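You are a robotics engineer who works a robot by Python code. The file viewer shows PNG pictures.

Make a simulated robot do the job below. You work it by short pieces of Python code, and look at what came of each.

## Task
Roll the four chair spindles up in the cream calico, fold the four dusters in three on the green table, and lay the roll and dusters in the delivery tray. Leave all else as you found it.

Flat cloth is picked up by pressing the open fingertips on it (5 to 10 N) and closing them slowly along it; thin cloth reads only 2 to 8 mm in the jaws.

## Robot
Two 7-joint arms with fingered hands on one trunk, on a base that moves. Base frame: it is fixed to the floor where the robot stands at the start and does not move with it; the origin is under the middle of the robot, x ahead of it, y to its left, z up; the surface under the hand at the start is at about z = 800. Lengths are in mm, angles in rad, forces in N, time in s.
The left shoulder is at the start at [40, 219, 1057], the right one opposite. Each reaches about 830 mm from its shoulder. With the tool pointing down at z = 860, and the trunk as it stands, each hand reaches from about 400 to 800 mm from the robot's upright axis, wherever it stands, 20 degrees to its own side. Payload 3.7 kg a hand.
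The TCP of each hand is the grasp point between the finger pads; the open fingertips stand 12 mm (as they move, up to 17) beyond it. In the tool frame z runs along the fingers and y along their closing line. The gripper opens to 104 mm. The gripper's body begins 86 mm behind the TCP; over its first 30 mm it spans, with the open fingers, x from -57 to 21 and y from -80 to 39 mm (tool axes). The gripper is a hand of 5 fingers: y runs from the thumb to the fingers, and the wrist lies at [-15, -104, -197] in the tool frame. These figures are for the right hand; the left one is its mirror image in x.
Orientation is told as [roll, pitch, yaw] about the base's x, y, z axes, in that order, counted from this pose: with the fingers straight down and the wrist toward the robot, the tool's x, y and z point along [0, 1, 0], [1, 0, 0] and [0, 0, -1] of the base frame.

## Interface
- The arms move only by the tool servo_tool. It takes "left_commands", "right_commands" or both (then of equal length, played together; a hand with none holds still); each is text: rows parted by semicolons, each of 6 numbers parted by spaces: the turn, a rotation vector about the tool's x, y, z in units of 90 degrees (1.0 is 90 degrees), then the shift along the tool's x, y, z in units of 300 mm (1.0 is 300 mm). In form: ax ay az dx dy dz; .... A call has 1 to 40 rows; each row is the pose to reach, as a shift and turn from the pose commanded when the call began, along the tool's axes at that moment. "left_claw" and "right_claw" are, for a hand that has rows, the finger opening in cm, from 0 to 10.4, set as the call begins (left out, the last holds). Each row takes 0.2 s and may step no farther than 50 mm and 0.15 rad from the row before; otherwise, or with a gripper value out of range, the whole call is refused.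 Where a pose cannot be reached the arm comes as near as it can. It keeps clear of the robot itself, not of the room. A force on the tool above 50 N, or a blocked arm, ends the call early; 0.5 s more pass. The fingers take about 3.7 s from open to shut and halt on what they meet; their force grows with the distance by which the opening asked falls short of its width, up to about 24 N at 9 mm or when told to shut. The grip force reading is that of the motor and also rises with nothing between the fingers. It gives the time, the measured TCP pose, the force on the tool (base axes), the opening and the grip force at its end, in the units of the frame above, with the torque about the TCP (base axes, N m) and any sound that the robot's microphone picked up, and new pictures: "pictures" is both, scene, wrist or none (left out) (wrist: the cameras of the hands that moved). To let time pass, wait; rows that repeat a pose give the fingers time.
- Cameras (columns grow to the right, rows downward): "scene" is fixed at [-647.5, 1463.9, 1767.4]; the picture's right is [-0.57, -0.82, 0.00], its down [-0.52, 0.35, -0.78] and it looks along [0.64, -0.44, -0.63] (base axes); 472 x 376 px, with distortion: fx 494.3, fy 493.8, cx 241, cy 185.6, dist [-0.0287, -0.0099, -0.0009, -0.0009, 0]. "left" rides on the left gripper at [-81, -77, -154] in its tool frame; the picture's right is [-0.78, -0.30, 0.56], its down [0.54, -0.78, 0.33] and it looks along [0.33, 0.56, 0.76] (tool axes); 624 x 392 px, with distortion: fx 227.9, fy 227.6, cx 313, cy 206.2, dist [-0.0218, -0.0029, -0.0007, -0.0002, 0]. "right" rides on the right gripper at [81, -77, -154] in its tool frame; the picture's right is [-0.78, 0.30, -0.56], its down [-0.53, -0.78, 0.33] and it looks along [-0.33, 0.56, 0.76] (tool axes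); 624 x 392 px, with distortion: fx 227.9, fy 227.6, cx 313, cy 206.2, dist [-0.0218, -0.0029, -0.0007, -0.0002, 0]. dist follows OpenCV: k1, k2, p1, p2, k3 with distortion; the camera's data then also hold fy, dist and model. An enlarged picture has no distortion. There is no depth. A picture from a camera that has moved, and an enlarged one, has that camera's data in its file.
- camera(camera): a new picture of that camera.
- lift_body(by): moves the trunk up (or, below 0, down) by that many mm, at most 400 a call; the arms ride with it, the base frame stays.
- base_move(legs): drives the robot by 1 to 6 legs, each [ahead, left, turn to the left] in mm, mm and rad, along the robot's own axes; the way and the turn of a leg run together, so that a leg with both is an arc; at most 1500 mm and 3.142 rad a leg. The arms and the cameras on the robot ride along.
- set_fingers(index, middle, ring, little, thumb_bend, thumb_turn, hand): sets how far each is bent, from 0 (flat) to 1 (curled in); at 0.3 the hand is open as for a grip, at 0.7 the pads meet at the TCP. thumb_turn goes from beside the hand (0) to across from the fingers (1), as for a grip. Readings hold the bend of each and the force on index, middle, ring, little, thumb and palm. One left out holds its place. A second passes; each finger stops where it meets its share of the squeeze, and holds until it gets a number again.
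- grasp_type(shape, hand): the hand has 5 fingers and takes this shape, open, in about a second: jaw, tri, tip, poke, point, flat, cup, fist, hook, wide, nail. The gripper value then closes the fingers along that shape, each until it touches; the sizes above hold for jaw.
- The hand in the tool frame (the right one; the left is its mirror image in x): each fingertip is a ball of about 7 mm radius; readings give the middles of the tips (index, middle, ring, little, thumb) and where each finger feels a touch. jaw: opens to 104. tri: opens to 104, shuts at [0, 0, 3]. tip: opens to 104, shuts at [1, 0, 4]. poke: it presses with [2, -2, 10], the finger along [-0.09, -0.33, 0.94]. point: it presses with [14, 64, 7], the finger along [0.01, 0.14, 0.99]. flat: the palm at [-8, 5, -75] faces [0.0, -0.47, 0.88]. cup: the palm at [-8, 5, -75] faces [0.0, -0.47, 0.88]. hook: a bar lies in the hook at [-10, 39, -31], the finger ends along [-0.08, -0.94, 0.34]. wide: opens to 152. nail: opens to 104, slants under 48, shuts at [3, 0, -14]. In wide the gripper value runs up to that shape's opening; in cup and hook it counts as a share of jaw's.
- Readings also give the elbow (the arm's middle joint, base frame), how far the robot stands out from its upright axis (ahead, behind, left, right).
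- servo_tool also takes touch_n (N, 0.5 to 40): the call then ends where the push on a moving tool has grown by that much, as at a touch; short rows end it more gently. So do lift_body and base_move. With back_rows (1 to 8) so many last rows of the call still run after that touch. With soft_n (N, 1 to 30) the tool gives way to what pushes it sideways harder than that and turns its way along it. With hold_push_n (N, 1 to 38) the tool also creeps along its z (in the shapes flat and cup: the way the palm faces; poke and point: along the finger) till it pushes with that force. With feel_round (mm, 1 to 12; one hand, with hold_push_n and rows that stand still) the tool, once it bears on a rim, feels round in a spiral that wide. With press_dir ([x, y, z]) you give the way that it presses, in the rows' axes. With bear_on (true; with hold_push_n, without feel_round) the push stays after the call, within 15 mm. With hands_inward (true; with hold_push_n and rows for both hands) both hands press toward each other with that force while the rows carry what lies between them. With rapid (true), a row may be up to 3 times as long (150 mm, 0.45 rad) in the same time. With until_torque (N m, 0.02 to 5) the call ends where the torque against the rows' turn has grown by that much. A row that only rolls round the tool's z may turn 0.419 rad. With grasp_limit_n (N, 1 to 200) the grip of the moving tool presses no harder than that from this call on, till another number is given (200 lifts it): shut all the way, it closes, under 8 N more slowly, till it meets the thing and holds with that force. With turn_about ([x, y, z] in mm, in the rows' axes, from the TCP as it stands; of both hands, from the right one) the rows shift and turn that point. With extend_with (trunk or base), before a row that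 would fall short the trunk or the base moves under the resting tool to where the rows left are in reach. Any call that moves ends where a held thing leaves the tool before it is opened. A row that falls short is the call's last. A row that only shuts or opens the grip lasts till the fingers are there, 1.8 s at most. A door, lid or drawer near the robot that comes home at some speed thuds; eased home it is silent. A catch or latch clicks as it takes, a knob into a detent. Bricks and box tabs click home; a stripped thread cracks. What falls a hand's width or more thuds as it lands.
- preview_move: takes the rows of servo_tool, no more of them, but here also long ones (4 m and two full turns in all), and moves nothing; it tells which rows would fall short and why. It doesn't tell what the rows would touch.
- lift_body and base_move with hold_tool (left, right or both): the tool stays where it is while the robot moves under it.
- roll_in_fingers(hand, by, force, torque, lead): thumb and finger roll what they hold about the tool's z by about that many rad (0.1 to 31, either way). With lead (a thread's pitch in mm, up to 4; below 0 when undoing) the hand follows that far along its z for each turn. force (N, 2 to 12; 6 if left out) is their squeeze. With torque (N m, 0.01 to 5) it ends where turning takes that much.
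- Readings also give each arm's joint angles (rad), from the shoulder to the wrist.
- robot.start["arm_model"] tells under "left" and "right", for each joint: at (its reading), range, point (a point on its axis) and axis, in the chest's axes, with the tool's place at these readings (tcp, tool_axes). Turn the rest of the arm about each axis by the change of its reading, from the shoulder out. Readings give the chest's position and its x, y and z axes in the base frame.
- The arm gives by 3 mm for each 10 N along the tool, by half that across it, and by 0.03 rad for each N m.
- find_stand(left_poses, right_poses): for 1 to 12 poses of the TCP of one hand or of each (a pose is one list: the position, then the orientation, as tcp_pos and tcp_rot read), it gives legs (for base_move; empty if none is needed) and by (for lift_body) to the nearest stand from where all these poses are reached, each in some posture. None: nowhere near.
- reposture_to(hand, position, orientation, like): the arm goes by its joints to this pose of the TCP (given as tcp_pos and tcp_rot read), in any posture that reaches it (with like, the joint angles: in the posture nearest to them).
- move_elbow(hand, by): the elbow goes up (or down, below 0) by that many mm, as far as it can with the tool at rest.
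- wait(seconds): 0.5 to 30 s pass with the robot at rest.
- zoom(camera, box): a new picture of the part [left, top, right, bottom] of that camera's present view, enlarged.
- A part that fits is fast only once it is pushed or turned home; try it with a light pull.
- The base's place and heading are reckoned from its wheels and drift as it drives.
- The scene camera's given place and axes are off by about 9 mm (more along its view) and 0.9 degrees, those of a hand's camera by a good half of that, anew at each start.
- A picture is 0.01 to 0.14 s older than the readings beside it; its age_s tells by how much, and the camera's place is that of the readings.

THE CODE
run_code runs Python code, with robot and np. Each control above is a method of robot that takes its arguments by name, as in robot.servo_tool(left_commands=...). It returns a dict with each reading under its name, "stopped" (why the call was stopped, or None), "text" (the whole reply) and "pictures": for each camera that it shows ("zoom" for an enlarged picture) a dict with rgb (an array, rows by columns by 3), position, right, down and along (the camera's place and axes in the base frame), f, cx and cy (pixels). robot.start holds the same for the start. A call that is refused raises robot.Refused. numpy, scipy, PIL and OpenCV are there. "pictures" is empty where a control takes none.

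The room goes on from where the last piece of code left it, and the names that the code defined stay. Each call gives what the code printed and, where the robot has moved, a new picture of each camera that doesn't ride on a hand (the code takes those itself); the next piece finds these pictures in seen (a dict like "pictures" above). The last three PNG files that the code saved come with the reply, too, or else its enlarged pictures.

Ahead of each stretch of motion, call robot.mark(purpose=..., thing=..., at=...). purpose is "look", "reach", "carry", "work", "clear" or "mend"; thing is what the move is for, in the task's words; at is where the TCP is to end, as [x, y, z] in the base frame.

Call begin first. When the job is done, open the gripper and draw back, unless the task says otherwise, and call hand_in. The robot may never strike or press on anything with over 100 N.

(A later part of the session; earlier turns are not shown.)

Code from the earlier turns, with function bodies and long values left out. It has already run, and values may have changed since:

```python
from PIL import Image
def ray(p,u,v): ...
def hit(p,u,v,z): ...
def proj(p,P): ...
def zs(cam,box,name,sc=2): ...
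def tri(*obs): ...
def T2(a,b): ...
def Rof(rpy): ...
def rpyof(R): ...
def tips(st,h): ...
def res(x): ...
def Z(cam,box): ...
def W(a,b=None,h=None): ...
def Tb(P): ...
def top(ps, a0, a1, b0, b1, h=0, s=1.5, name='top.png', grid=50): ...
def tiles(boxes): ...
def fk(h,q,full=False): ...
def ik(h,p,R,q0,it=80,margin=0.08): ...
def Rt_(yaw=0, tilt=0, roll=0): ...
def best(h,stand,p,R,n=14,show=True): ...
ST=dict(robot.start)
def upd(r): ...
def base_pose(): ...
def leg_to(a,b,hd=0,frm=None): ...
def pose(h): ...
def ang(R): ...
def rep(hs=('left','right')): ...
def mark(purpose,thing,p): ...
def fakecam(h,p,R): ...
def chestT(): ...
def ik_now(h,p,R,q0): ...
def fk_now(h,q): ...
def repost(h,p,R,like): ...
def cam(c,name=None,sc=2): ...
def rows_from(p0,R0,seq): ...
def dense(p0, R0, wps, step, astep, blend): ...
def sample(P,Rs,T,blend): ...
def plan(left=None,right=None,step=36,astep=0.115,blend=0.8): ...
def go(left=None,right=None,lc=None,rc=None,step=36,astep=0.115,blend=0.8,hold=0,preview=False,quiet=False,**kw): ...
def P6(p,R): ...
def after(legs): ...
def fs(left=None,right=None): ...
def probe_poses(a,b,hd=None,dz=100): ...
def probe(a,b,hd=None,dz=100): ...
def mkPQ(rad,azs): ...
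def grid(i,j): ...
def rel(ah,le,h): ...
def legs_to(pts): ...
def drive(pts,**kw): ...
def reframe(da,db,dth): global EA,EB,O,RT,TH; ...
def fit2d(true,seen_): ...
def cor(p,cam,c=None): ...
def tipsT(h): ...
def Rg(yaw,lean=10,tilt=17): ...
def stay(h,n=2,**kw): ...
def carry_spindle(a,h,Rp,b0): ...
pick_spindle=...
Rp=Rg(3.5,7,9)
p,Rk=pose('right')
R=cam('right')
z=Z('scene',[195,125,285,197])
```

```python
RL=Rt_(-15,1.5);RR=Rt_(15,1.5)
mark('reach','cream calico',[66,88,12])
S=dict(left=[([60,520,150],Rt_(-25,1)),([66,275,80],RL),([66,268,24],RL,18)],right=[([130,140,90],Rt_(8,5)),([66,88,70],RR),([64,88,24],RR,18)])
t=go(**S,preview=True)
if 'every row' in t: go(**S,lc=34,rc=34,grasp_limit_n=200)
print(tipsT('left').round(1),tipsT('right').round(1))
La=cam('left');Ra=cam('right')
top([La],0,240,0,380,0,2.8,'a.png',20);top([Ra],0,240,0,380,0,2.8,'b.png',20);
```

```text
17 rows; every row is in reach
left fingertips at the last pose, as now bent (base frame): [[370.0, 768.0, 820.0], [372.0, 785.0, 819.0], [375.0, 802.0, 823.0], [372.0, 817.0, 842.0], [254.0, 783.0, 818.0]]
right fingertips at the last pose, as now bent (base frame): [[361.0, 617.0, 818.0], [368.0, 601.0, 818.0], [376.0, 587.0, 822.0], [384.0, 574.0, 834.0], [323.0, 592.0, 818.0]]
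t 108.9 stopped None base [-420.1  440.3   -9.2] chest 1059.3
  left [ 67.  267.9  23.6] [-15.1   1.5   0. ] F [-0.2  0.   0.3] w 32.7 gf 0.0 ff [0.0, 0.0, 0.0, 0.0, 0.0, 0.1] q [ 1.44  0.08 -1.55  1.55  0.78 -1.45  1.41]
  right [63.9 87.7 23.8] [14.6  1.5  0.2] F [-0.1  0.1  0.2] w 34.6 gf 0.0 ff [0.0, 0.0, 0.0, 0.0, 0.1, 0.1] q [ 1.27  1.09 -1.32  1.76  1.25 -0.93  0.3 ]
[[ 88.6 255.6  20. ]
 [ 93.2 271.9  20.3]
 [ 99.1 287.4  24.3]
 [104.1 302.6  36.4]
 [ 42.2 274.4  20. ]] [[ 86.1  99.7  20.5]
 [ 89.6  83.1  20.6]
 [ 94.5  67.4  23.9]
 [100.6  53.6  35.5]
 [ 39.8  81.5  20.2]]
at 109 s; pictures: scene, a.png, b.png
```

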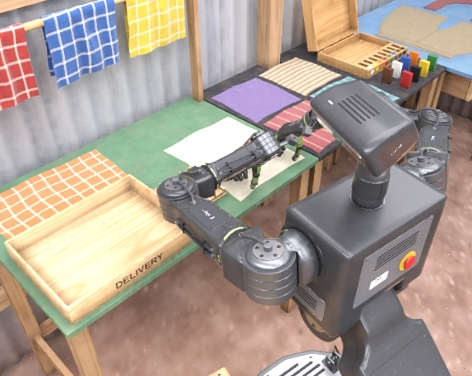

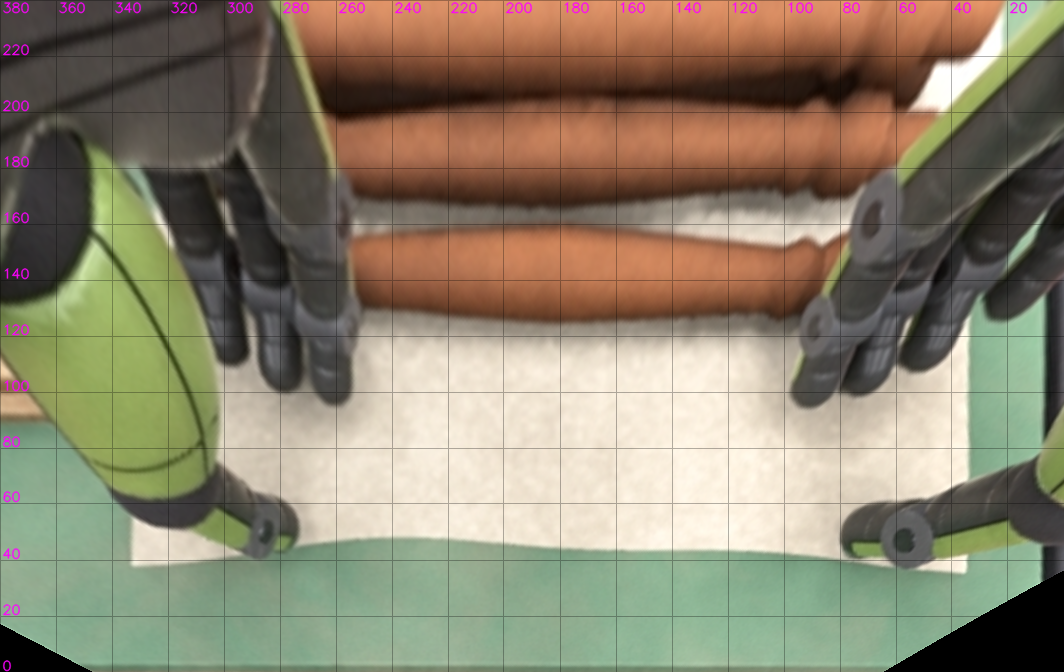

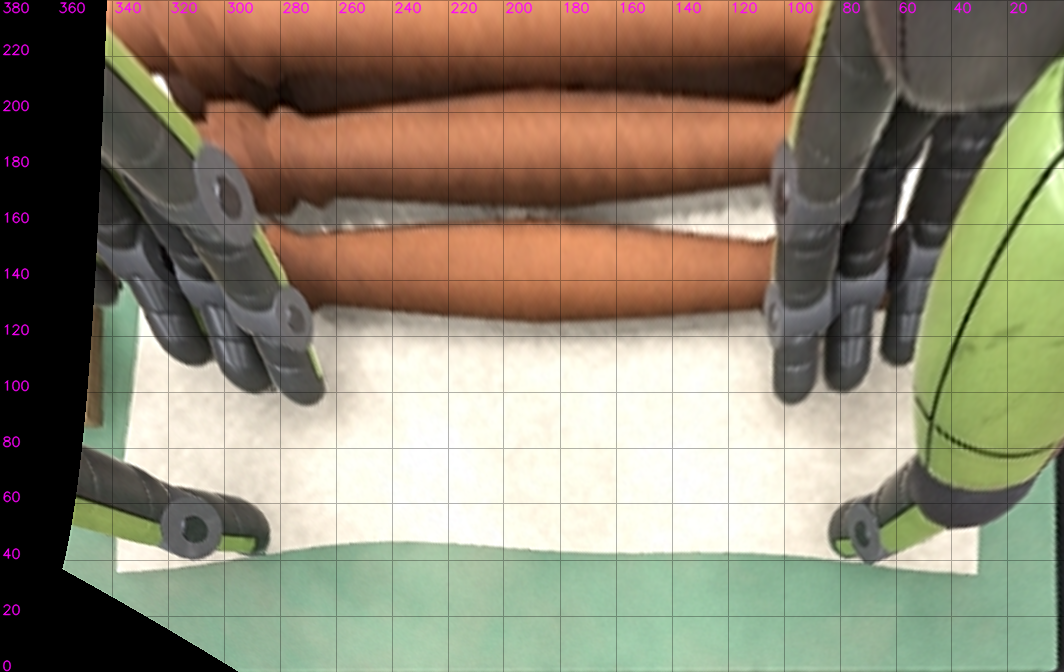

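```python
def both(n,lc=None,rc=None,**kw):
    s='; '.join(['0 0 0 0 0 0']*n);a={}
    if lc is not None:a['left_claw']=lc/10
    if rc is not None:a['right_claw']=rc/10
    r=upd(robot.servo_tool(left_commands=s,right_commands=s,**a,**kw));rep();return r
go(left=[([67,268,13],RL,5)],right=[([64,88,13],RR,5)],blend=0.3,touch_n=4)
both(4,hold_push_n=6)
mark('work','cream calico',[64,88,11])
both(9,lc=0,rc=0,hold_push_n=6)
print(tipsT('left').round(1),tipsT('right').round(1))
cam('left','l.png');cam('right','r.png');
```

```text
t 109.9 stopped None base [-420.2  440.3   -9.2] chest 1059.4
  left [ 67.2 268.5  13.7] [-15.1   1.5   0. ] F [0.1 0.1 0.1] w 32.7 gf 0.0 ff [0.0, 0.0, 0.1, 0.0, 0.0, 0.0] q [ 1.43  0.08 -1.57  1.55  0.77 -1.43  1.42]
  right [64.2 89.1 12.7] [15.2  1.6  0.2] F [0.1 0.3 0. ] w 34.6 gf 0.1 ff [0.0, 0.0, 0.0, 0.0, 0.0, 0.1] q [ 1.25  1.08 -1.32  1.75  1.24 -0.91  0.29]
t 111.2 stopped None base [-420.1  440.3   -9.2] chest 1059.4
  left [ 67.1 268.1  13.4] [-14.6   1.5   0. ] F [-0.4  1.1  5.6] w 33.8 gf 0.0 ff [0.1, 0.0, 0.1, 0.1, 3.5, 0.0] q [ 1.43  0.08 -1.57  1.54  0.76 -1.43  1.43]
  right [64.2 88.9 11.7] [15.1  1.5  0.2] F [-0.5  0.2  5.5] w 35.3 gf 0.0 ff [0.0, 0.0, 0.1, 0.0, 3.3, 0.0] q [ 1.25  1.08 -1.32  1.75  1.24 -0.9   0.29]
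t 115.2 stopped None base [-420.1  440.3   -9.2] chest 1059.5
  left [ 66.8 267.7  12.4] [-14.6   1.8  -0.1] F [-0.9  0.5  7. ] w 0.0 gf 24.1 ff [0.0, 0.1, 0.0, 0.1, 0.1, 0.0] q [ 1.42  0.08 -1.57  1.55  0.76 -1.43  1.43]
  right [64.4 88.8 12. ] [15.2  1.9  0.1] F [0.2 0.3 5.9] w 0.0 gf 24.1 ff [0.0, 0.1, 0.1, 0.0, 0.1, 0.1] q [ 1.24  1.08 -1.32  1.75  1.24 -0.9   0.29]
[[ 67.6 260.4   8.1]
 [ 67.7 277.2   9. ]
 [ 73.4 295.   11.3]
 [ 78.6 308.9  25. ]
 [ 65.2 270.1   9.8]] [[62.7 95.7  9.1]
 [69.4 78.9  7.1]
 [72.2 62.1 11.2]
 [76.5 48.3 24. ]
 [61.3 87.   8. ]]
at 115 s; pictures: scene, l.png, r.png
```

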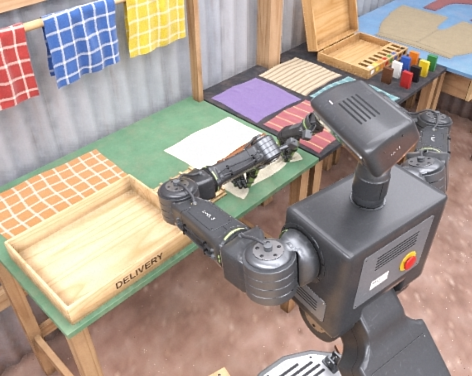

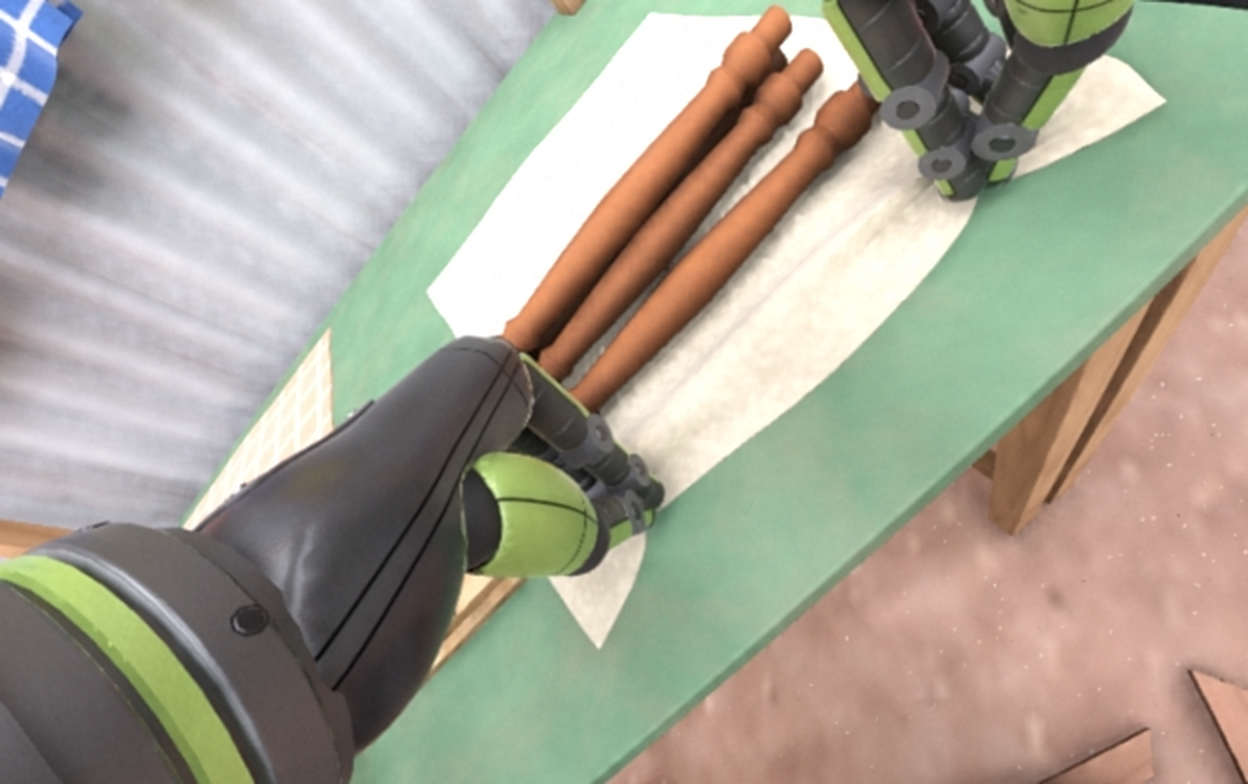

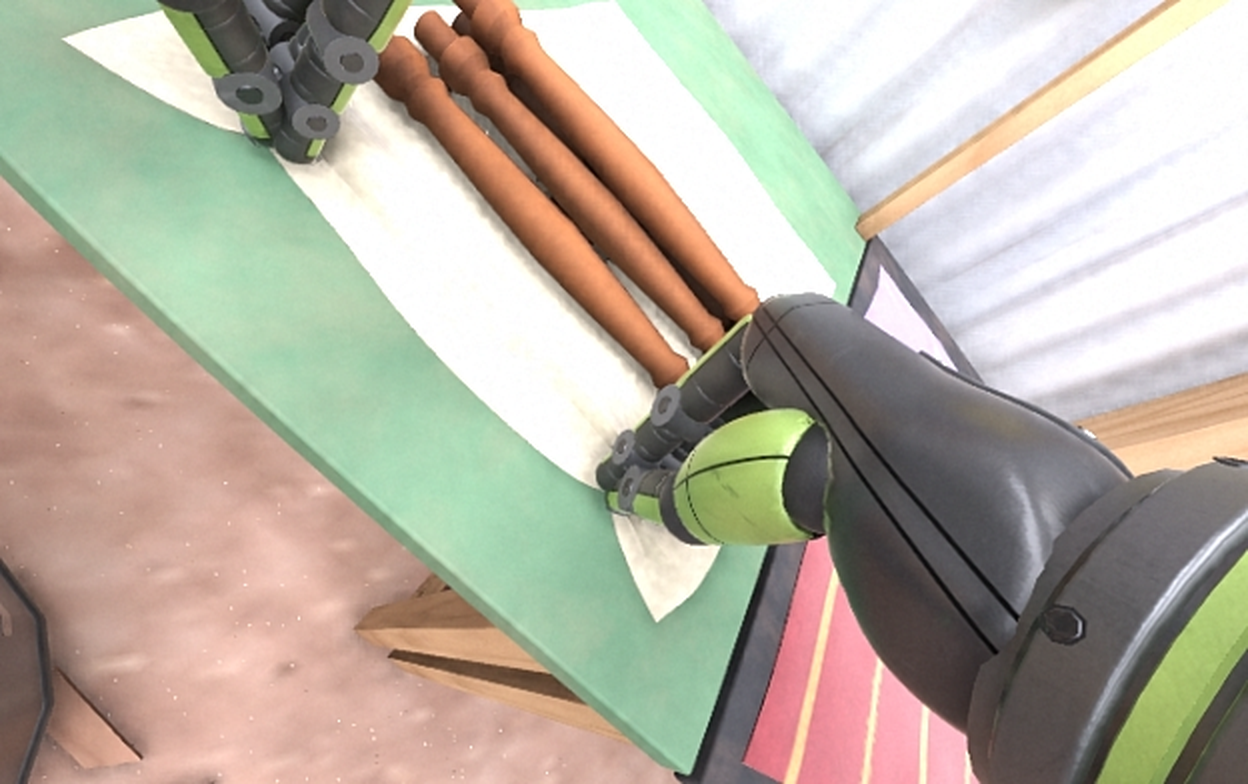

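```python
mark('work','cream calico',[180,88,62])
go(left=[([70,268,30],RL,6),([85,268,55],RL,8)],right=[([68,88,30],RR,6),([85,88,55],RR,8)],blend=0.4)
cam('left','l.png');cam('right','r.png');
```

```text
t 117.3 stopped None base [-420.2  440.3   -9.2] chest 1059.4
  left [ 86.5 268.2  51. ] [-15.1   1.2   0.3] F [-0.4  0.4 -0.2] w 0.0 gf 3.3 ff [0.0, 0.1, 0.0, 0.0, 0.1, 0.0] q [ 1.48  0.08 -1.51  1.49  0.83 -1.45  1.33]
  right [85.1 88.2 51.3] [15.2  1.1 -0. ] F [ 0.2  0.3 -0.2] w 0.0 gf 3.2 ff [0.1, 0.0, 0.1, 0.0, 0.1, 0.1] q [ 1.33  1.02 -1.28  1.67  1.3  -1.01  0.24]
at 118 s; pictures: scene, l.png, r.png
```

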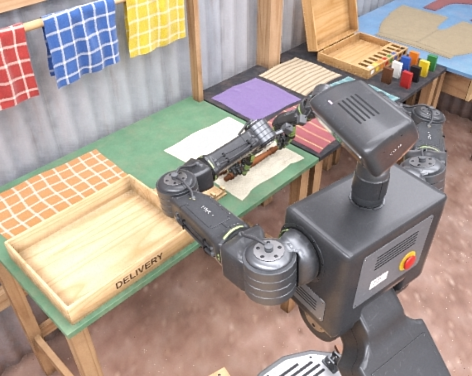

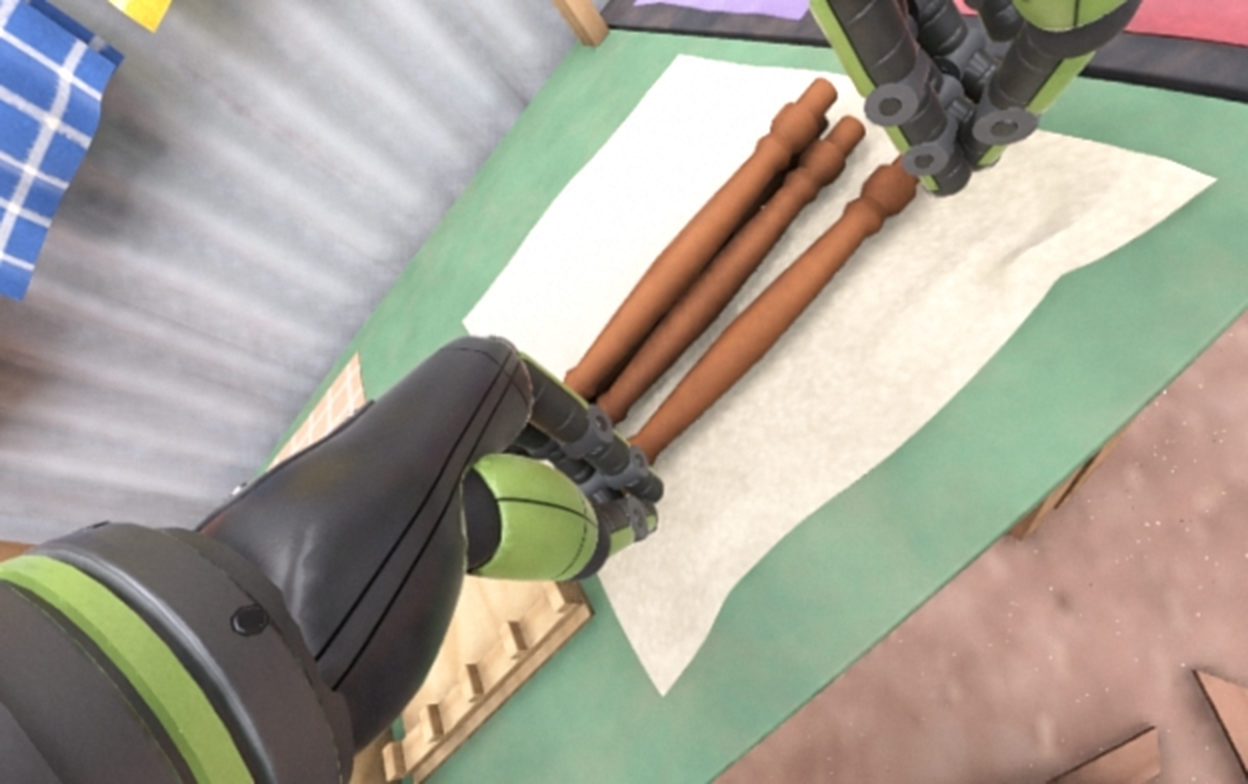

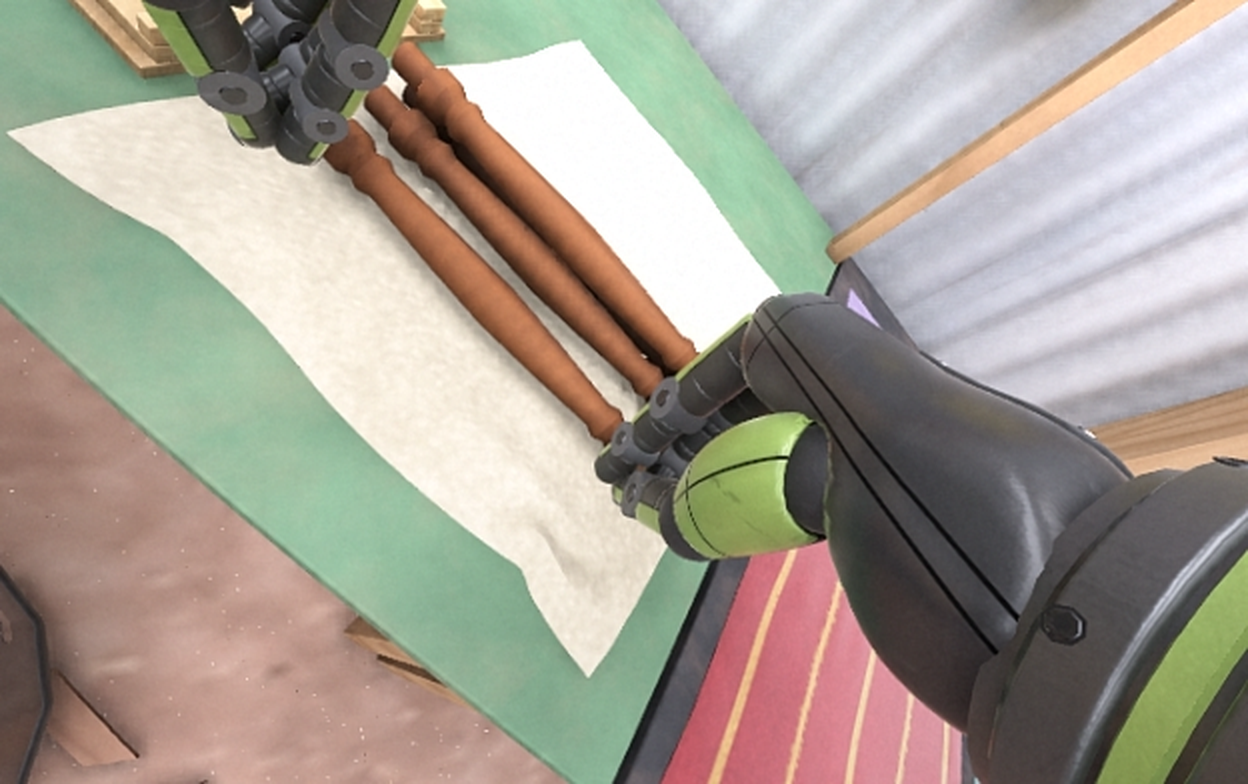

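```python
La=cam('left');Ra=cam('right')
top([La],0,240,0,380,0,2.8,'a.png',20);top([La],0,240,0,380,12,2.8,'b.png',20);
z=Z('right',[220,220,340,345]);Image.fromarray(z['rgb']).resize((1248,784),Image.LANCZOS).save('c.png')
```

```text
at 119 s; pictures: a.png, b.png, c.png
```

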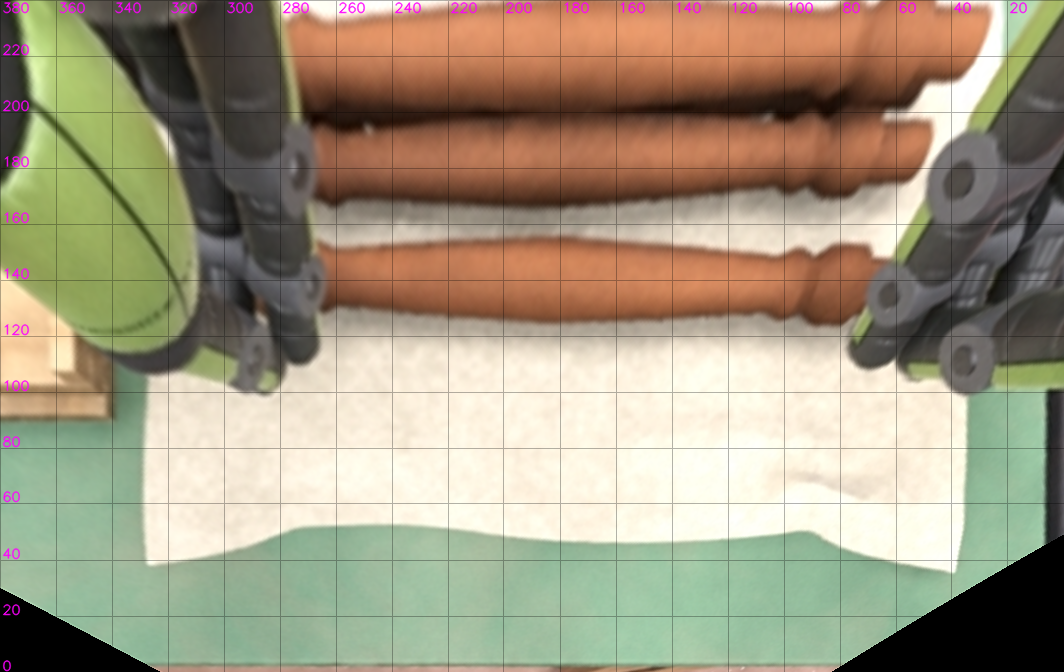

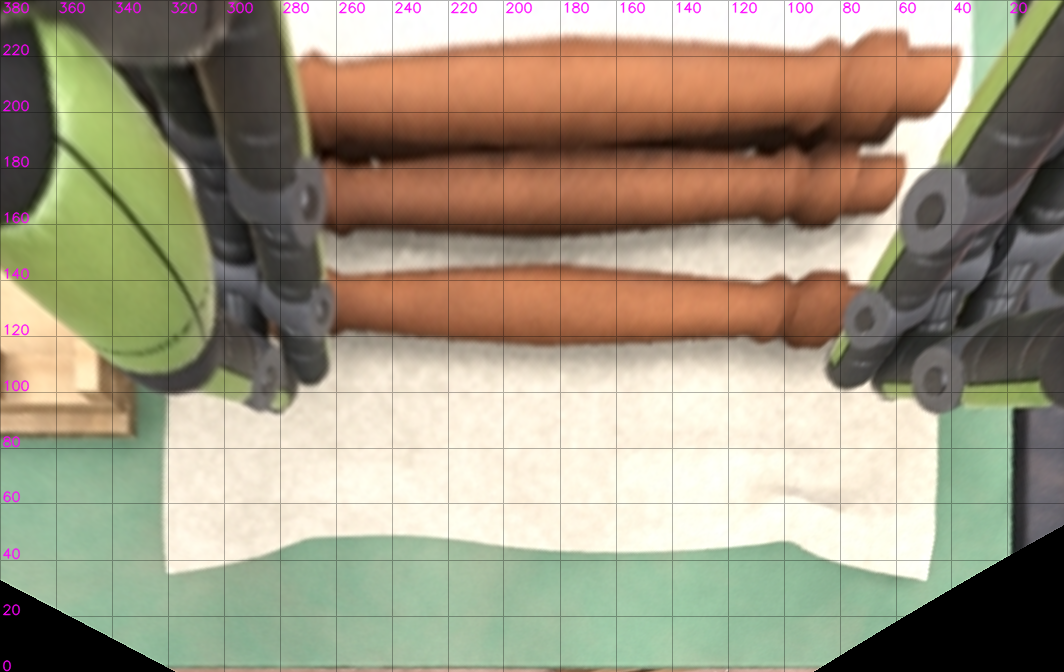

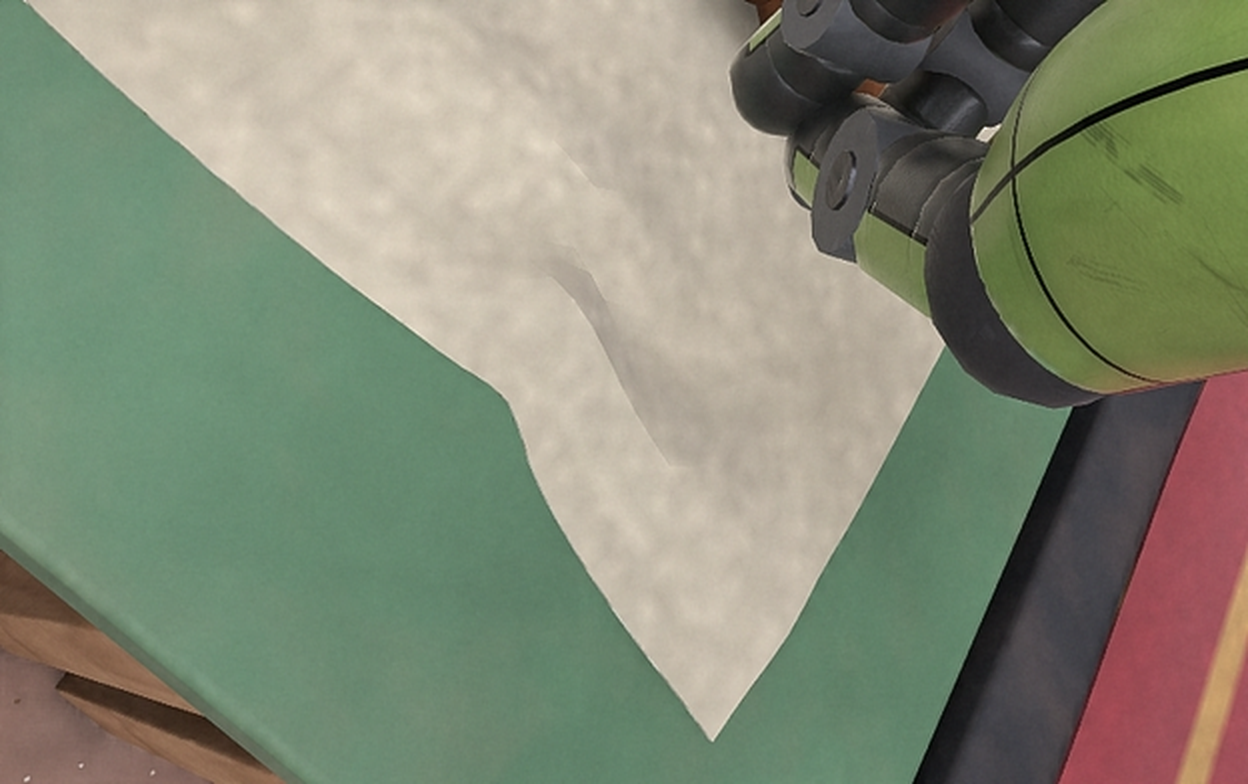

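```python
RL=Rt_(-20,0);RR=Rt_(20,0)
mark('mend','cream calico',[82,80,14])
go(left=[([70,282,48],RL,4),([72,281,22],RL,5)],right=[([68,76,48],RR,4),([70,77,22],RR,5)],lc=50,rc=50,blend=0.4)
print(tipsT('left').round(1),tipsT('right').round(1),ST['right_fingertips'])
go(left=[([82,280,17],RL,4)],right=[([81,79,16],RR,4)],blend=0.3,touch_n=4)
both(5,hold_push_n=7)
print(tipsT('left').round(1),tipsT('right').round(1))
def zz(c,box,name):
    z=Z(c,box);hh,ww=z['rgb'].shape[:2];Image.fromarray(z['rgb']).resize((ww*2,hh*2),Image.LANCZOS).save(name);return z
zz('left',[380,0,624,160],'l.png');zz('right',[0,0,244,160],'r.png');
```

```text
t 121.8 stopped None base [-420.2  440.3   -9.2] chest 1059.7
  left [ 71.7 280.6  21.9] [-20.1  -0.   -0.1] F [0.2 0.2 0.1] w 50.2 gf 0.1 ff [0.0, 0.2, 0.1, 0.0, 0.0, 0.0] q [ 1.43  0.14 -1.54  1.58  0.82 -1.38  1.3 ]
  right [70.4 76.7 21.5] [19.9  0.2 -0.1] F [0.  0.1 0. ] w 50.2 gf 0.0 ff [0.1, 0.0, 0.0, 0.0, 0.0, 0.1] q [ 1.26  1.06 -1.28  1.66  1.37 -0.95  0.09]
[[ 99.9 263.2  17.7]
 [105.3 279.6  17.7]
 [112.1 295.9  22. ]
 [118.6 308.1  33.8]
 [ 40.6 291.9  18. ]] [[ 98.9  93.2  17.7]
 [104.9  77.5  17.6]
 [111.6  62.5  22. ]
 [117.3  48.9  34. ]
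 [ 39.5  64.9  18.4]] [[5.8, 32.4, 3.9], [-11.0, 32.7, 4.0], [-27.4, 33.9, -0.3], [-42.2, 34.7, -12.3], [-0.6, -33.1, 3.0]]
t 123.1 stopped stopped in row 4 (left hand): the force on the tool changed by as much as was asked; the commanded pose now lies on the row's line, as far along as the tool got base [-420.2  440.3   -9.2] chest 1059.6
  left [ 77.1 280.8  20. ] [-20.1  -0.   -0.1] F [ 0.2 -0.2 -0.2] w 50.5 gf 0.1 ff [0.0, 0.0, 0.0, 0.0, 0.1, 0.0] q [ 1.43  0.14 -1.54  1.56  0.82 -1.37  1.28]
  right [76.7 78.3 18.8] [19.9  0.3 -0.1] F [ 0.2 -0.  -0.3] w 50.5 gf 0.0 ff [0.1, 0.1, 0.1, 0.0, 0.0, 0.1] q [ 1.25  1.04 -1.28  1.64  1.36 -0.95  0.08]
t 124.7 stopped None base [-420.1  440.3   -9.2] chest 1059.5
  left [ 77.1 280.1  12.6] [-20.2   0.5  -0.3] F [-0.4  0.8  6.1] w 50.0 gf 0.0 ff [0.1, 0.2, 0.0, 0.1, 0.0, 0.1] q [ 1.41  0.14 -1.55  1.56  0.79 -1.36  1.29]
  right [76.2 78.2 10.6] [19.9  0.2 -0.1] F [-0.5  0.2  5.4] w 51.1 gf 0.1 ff [0.0, 0.1, 0.0, 0.0, 1.6, 0.0] q [ 1.24  1.04 -1.29  1.63  1.35 -0.93  0.08]
[[105.3 262.6   8.7]
 [110.5 279.6   9.2]
 [117.5 295.3  13. ]
 [123.9 307.5  24.7]
 [ 46.2 292.1   9.2]] [[104.7  94.6   6.8]
 [110.9  79.1   6.5]
 [117.4  63.9  11.1]
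 [123.2  50.3  23.1]
 [ 44.7  66.3   8.8]]
at 125 s; pictures: scene, l.png, r.png
```

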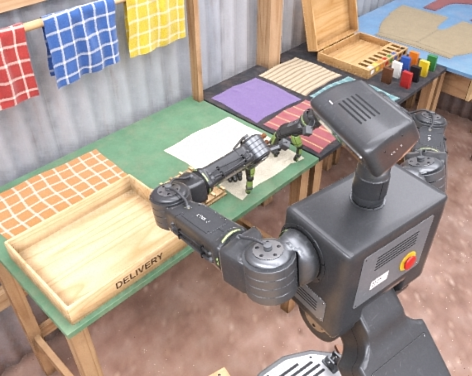

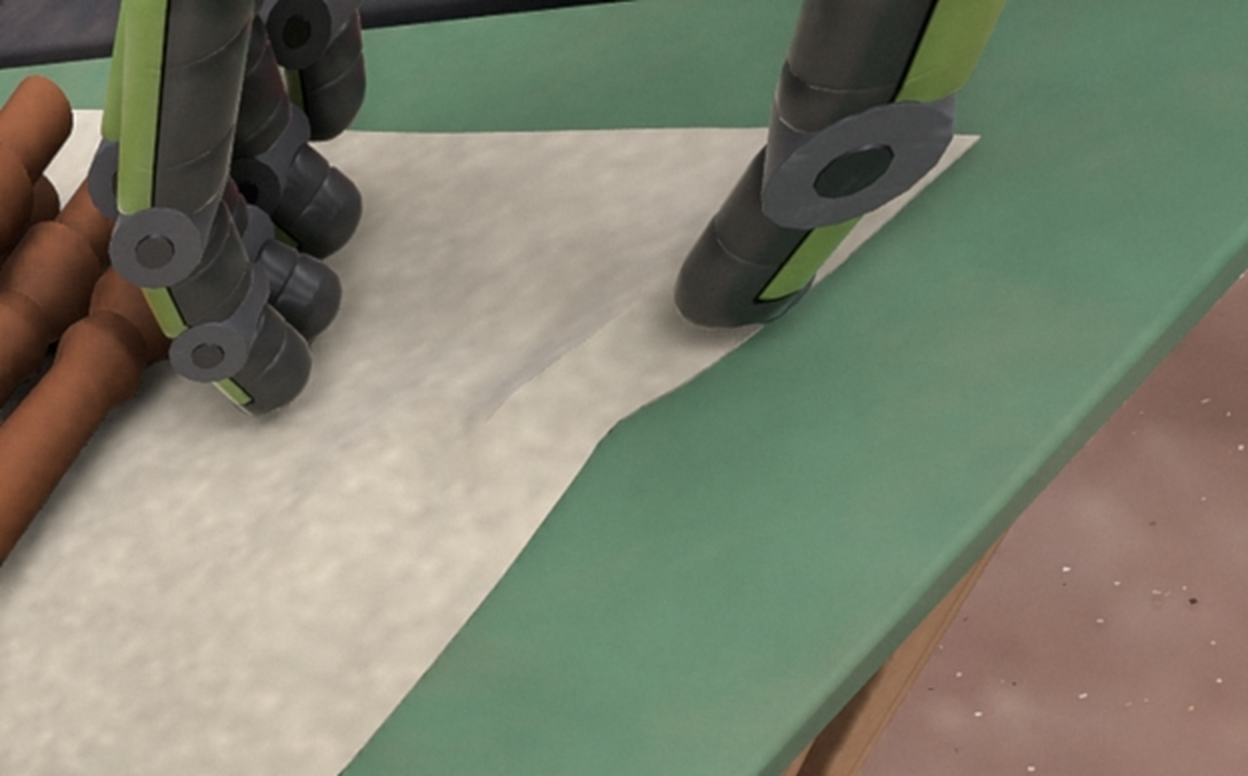

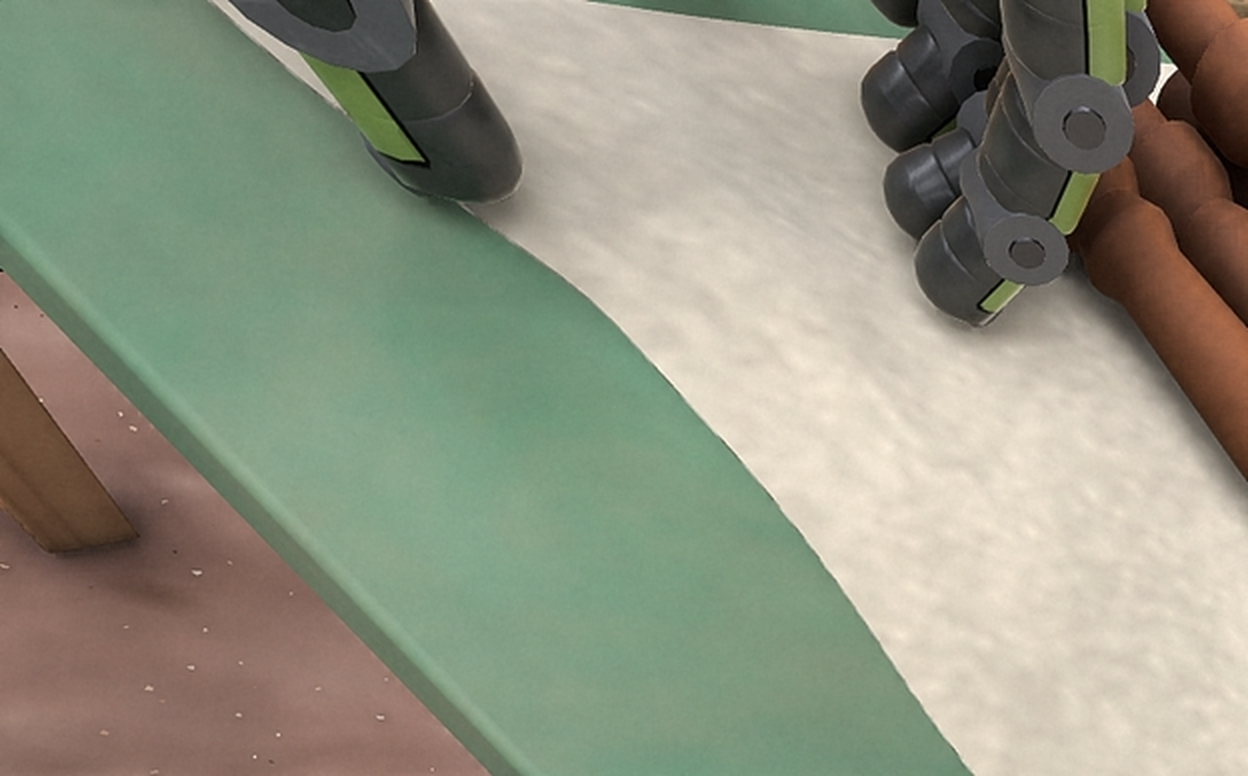

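```python
def slide_close(w,dy,n,push=7,hs=('left','right'),**kw):
    s='; '.join('0 0 0 0 %.5f 0'%(dy*min(1,(i+1)/max(1,n-1))/300) for i in range(n));a={}
    for h in hs:a[h+'_commands']=s;a[h+'_claw']=w/10
    r=upd(robot.servo_tool(hold_push_n=push,**a,**kw));rep(hs);return r
slide_close(18,12,6,grasp_limit_n=7)
print(tipsT('left').round(1),tipsT('right').round(1))
zz('left',[380,0,624,160],'l.png');zz('right',[0,0,244,160],'r.png');
```

```text
t 126.4 stopped None base [-420.2  440.3   -9.2] chest 1059.5
  left [ 88.1 276.2  11.2] [-20.1   0.3  -0.2] F [ 1.2 -0.6  6.5] w 18.6 gf 5.0 ff [0.0, 0.6, 0.0, 0.1, 0.0, 0.0] q [ 1.41  0.13 -1.54  1.5   0.8  -1.33  1.26]
  right [87.8 82.6 10. ] [20.   0.4 -0.1] F [ 0.3 -0.2  4.5] w 14.2 gf 2.2 ff [0.6, 0.1, 0.0, 0.0, 1.3, 0.0] q [ 1.24  1.   -1.28  1.59  1.35 -0.93  0.07]
[[ 97.5 266.2   9.3]
 [104.7 281.5   8.8]
 [109.1 298.1  11.1]
 [115.3 312.4  23.1]
 [ 79.4 278.4   9.5]] [[ 94.2  90.9   7.7]
 [101.6  75.8   7.2]
 [104.9  59.8   9.4]
 [109.9  45.   22.1]
 [ 76.   78.1   7.6]]
at 126 s; pictures: scene, l.png, r.png
```

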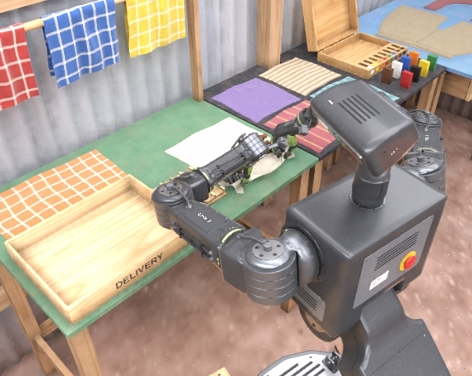

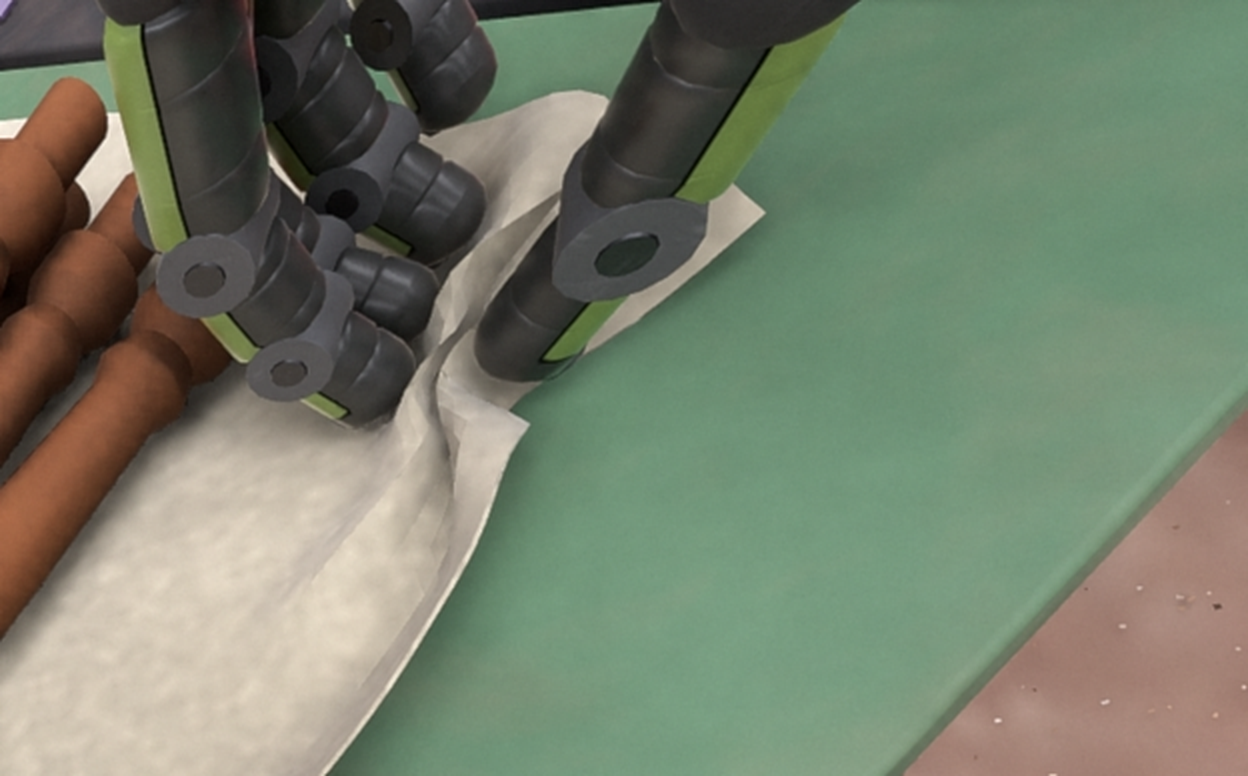

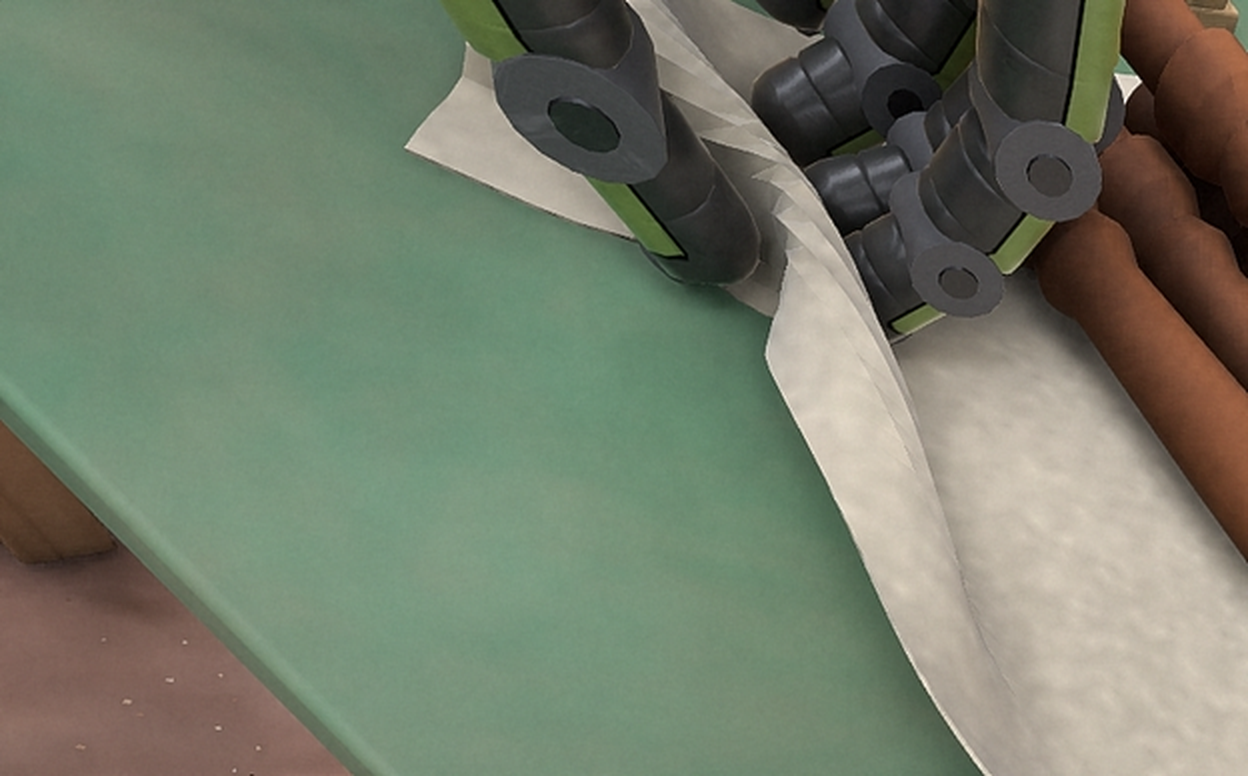

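```python
slide_close(0,5,6,push=5,grasp_limit_n=7)
print(tipsT('left').round(1),tipsT('right').round(1))
zz('left',[380,0,624,160],'l.png');zz('right',[0,0,244,160],'r.png');
```

```text
t 128.1 stopped None base [-420.1  440.3   -9.2] chest 1059.5
  left [ 92.3 274.2  11.5] [-20.2   0.3  -0.2] F [-0.4  0.3  5.9] w 9.9 gf 7.2 ff [0.1, 0.1, 0.1, 0.0, 0.0, 0.1] q [ 1.41  0.12 -1.54  1.48  0.8  -1.32  1.24]
  right [91.9 84.2 10. ] [20.   0.4 -0.1] F [-1.2 -0.5  5.7] w 5.9 gf 7.2 ff [0.0, 0.1, 0.0, 0.0, 1.4, 0.0] q [ 1.24  0.99 -1.28  1.58  1.35 -0.93  0.07]
[[ 97.5 265.9   8.2]
 [105.5 280.9   8.1]
 [110.3 297.9  10.9]
 [116.4 310.9  23.4]
 [ 85.5 276.3  10.5]] [[ 95.2  92.3   7. ]
 [100.1  75.9   7.2]
 [103.4  58.6   8.7]
 [110.   46.2  22.2]
 [ 81.8  82.    8.8]]
at 128 s; pictures: scene, l.png, r.png
```

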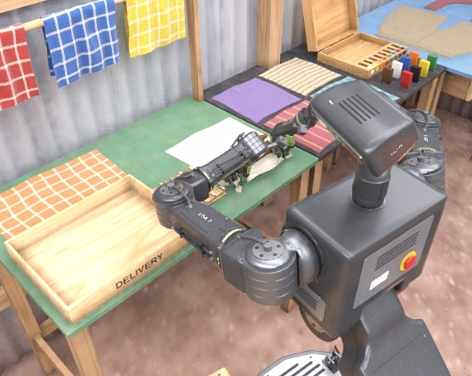

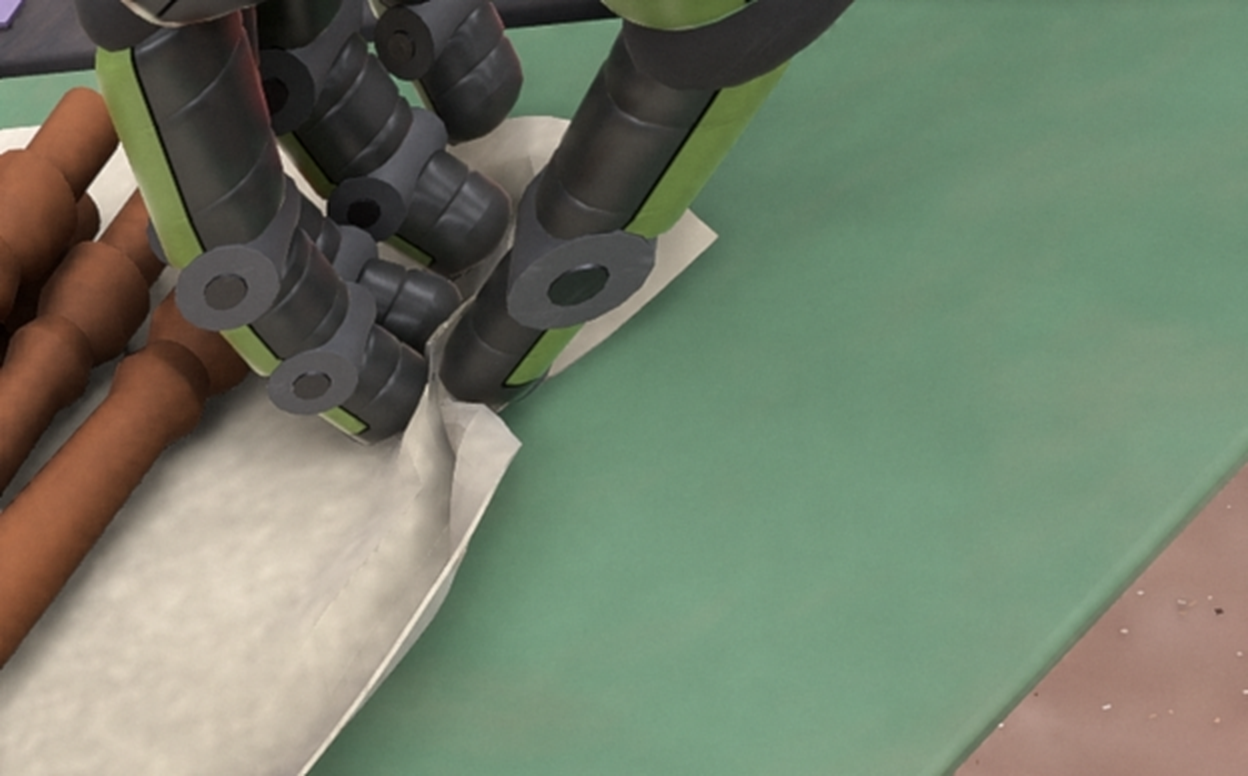

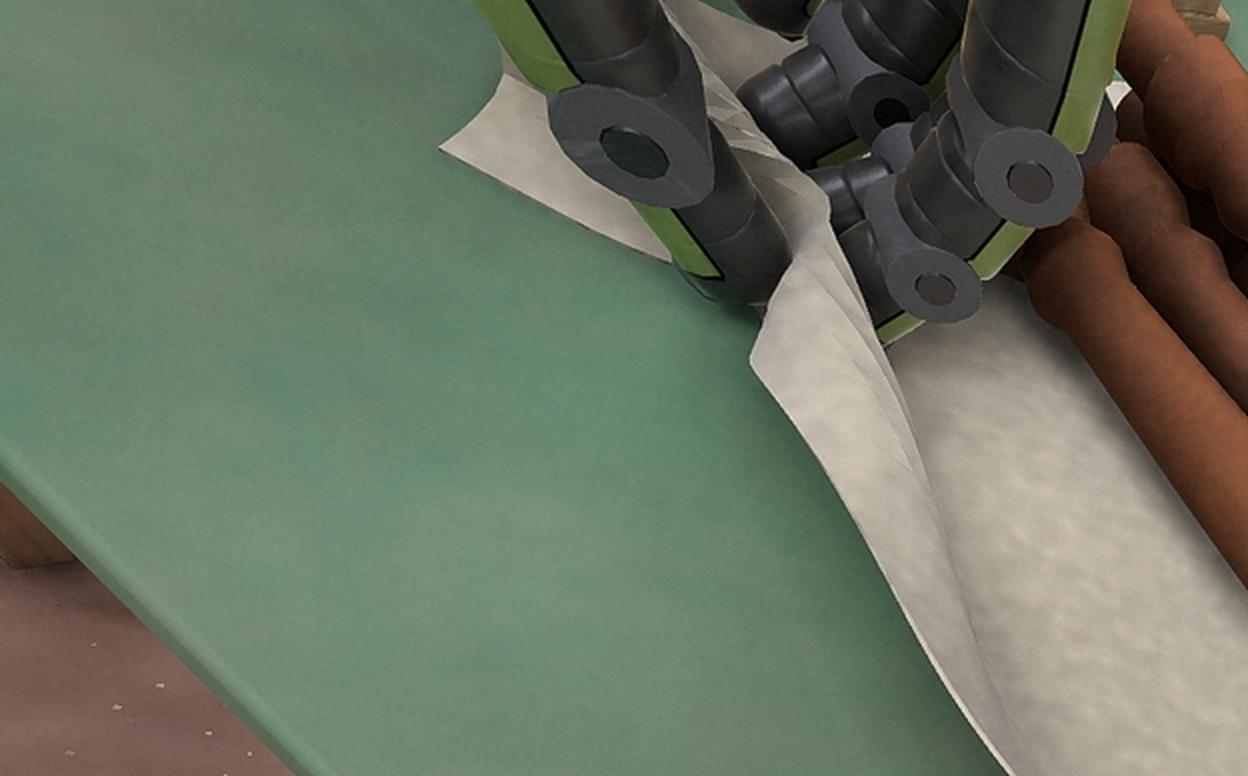

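```python
mark('work','cream calico',[190,84,62])
go(left=[([93,274,30],RL,5),([106,274,56],RL,6)],right=[([93,84,29],RR,5),([106,84,55],RR,6)],blend=0.4)
cam('left','l.png');cam('right','r.png');
```

```text
t 130.7 stopped None base [-420.2  440.3   -9.2] chest 1059.7
  left [106.7 274.6  52. ] [-19.6  -0.4   0.1] F [ 0.2  0.4 -0.1] w 5.5 gf 6.9 ff [0.0, 0.1, 0.1, 0.0, 0.0, 0.1] q [ 1.47  0.1  -1.48  1.43  0.88 -1.37  1.17]
  right [106.5  83.6  51.9] [20.  -0.3  0.2] F [ 0.4  0.4 -0.7] w 5.1 gf 7.1 ff [0.0, 0.1, 0.0, 0.0, 0.1, 0.0] q [ 1.33  0.94 -1.25  1.52  1.4  -1.04  0.04]
at 131 s; pictures: scene, l.png, r.png
```

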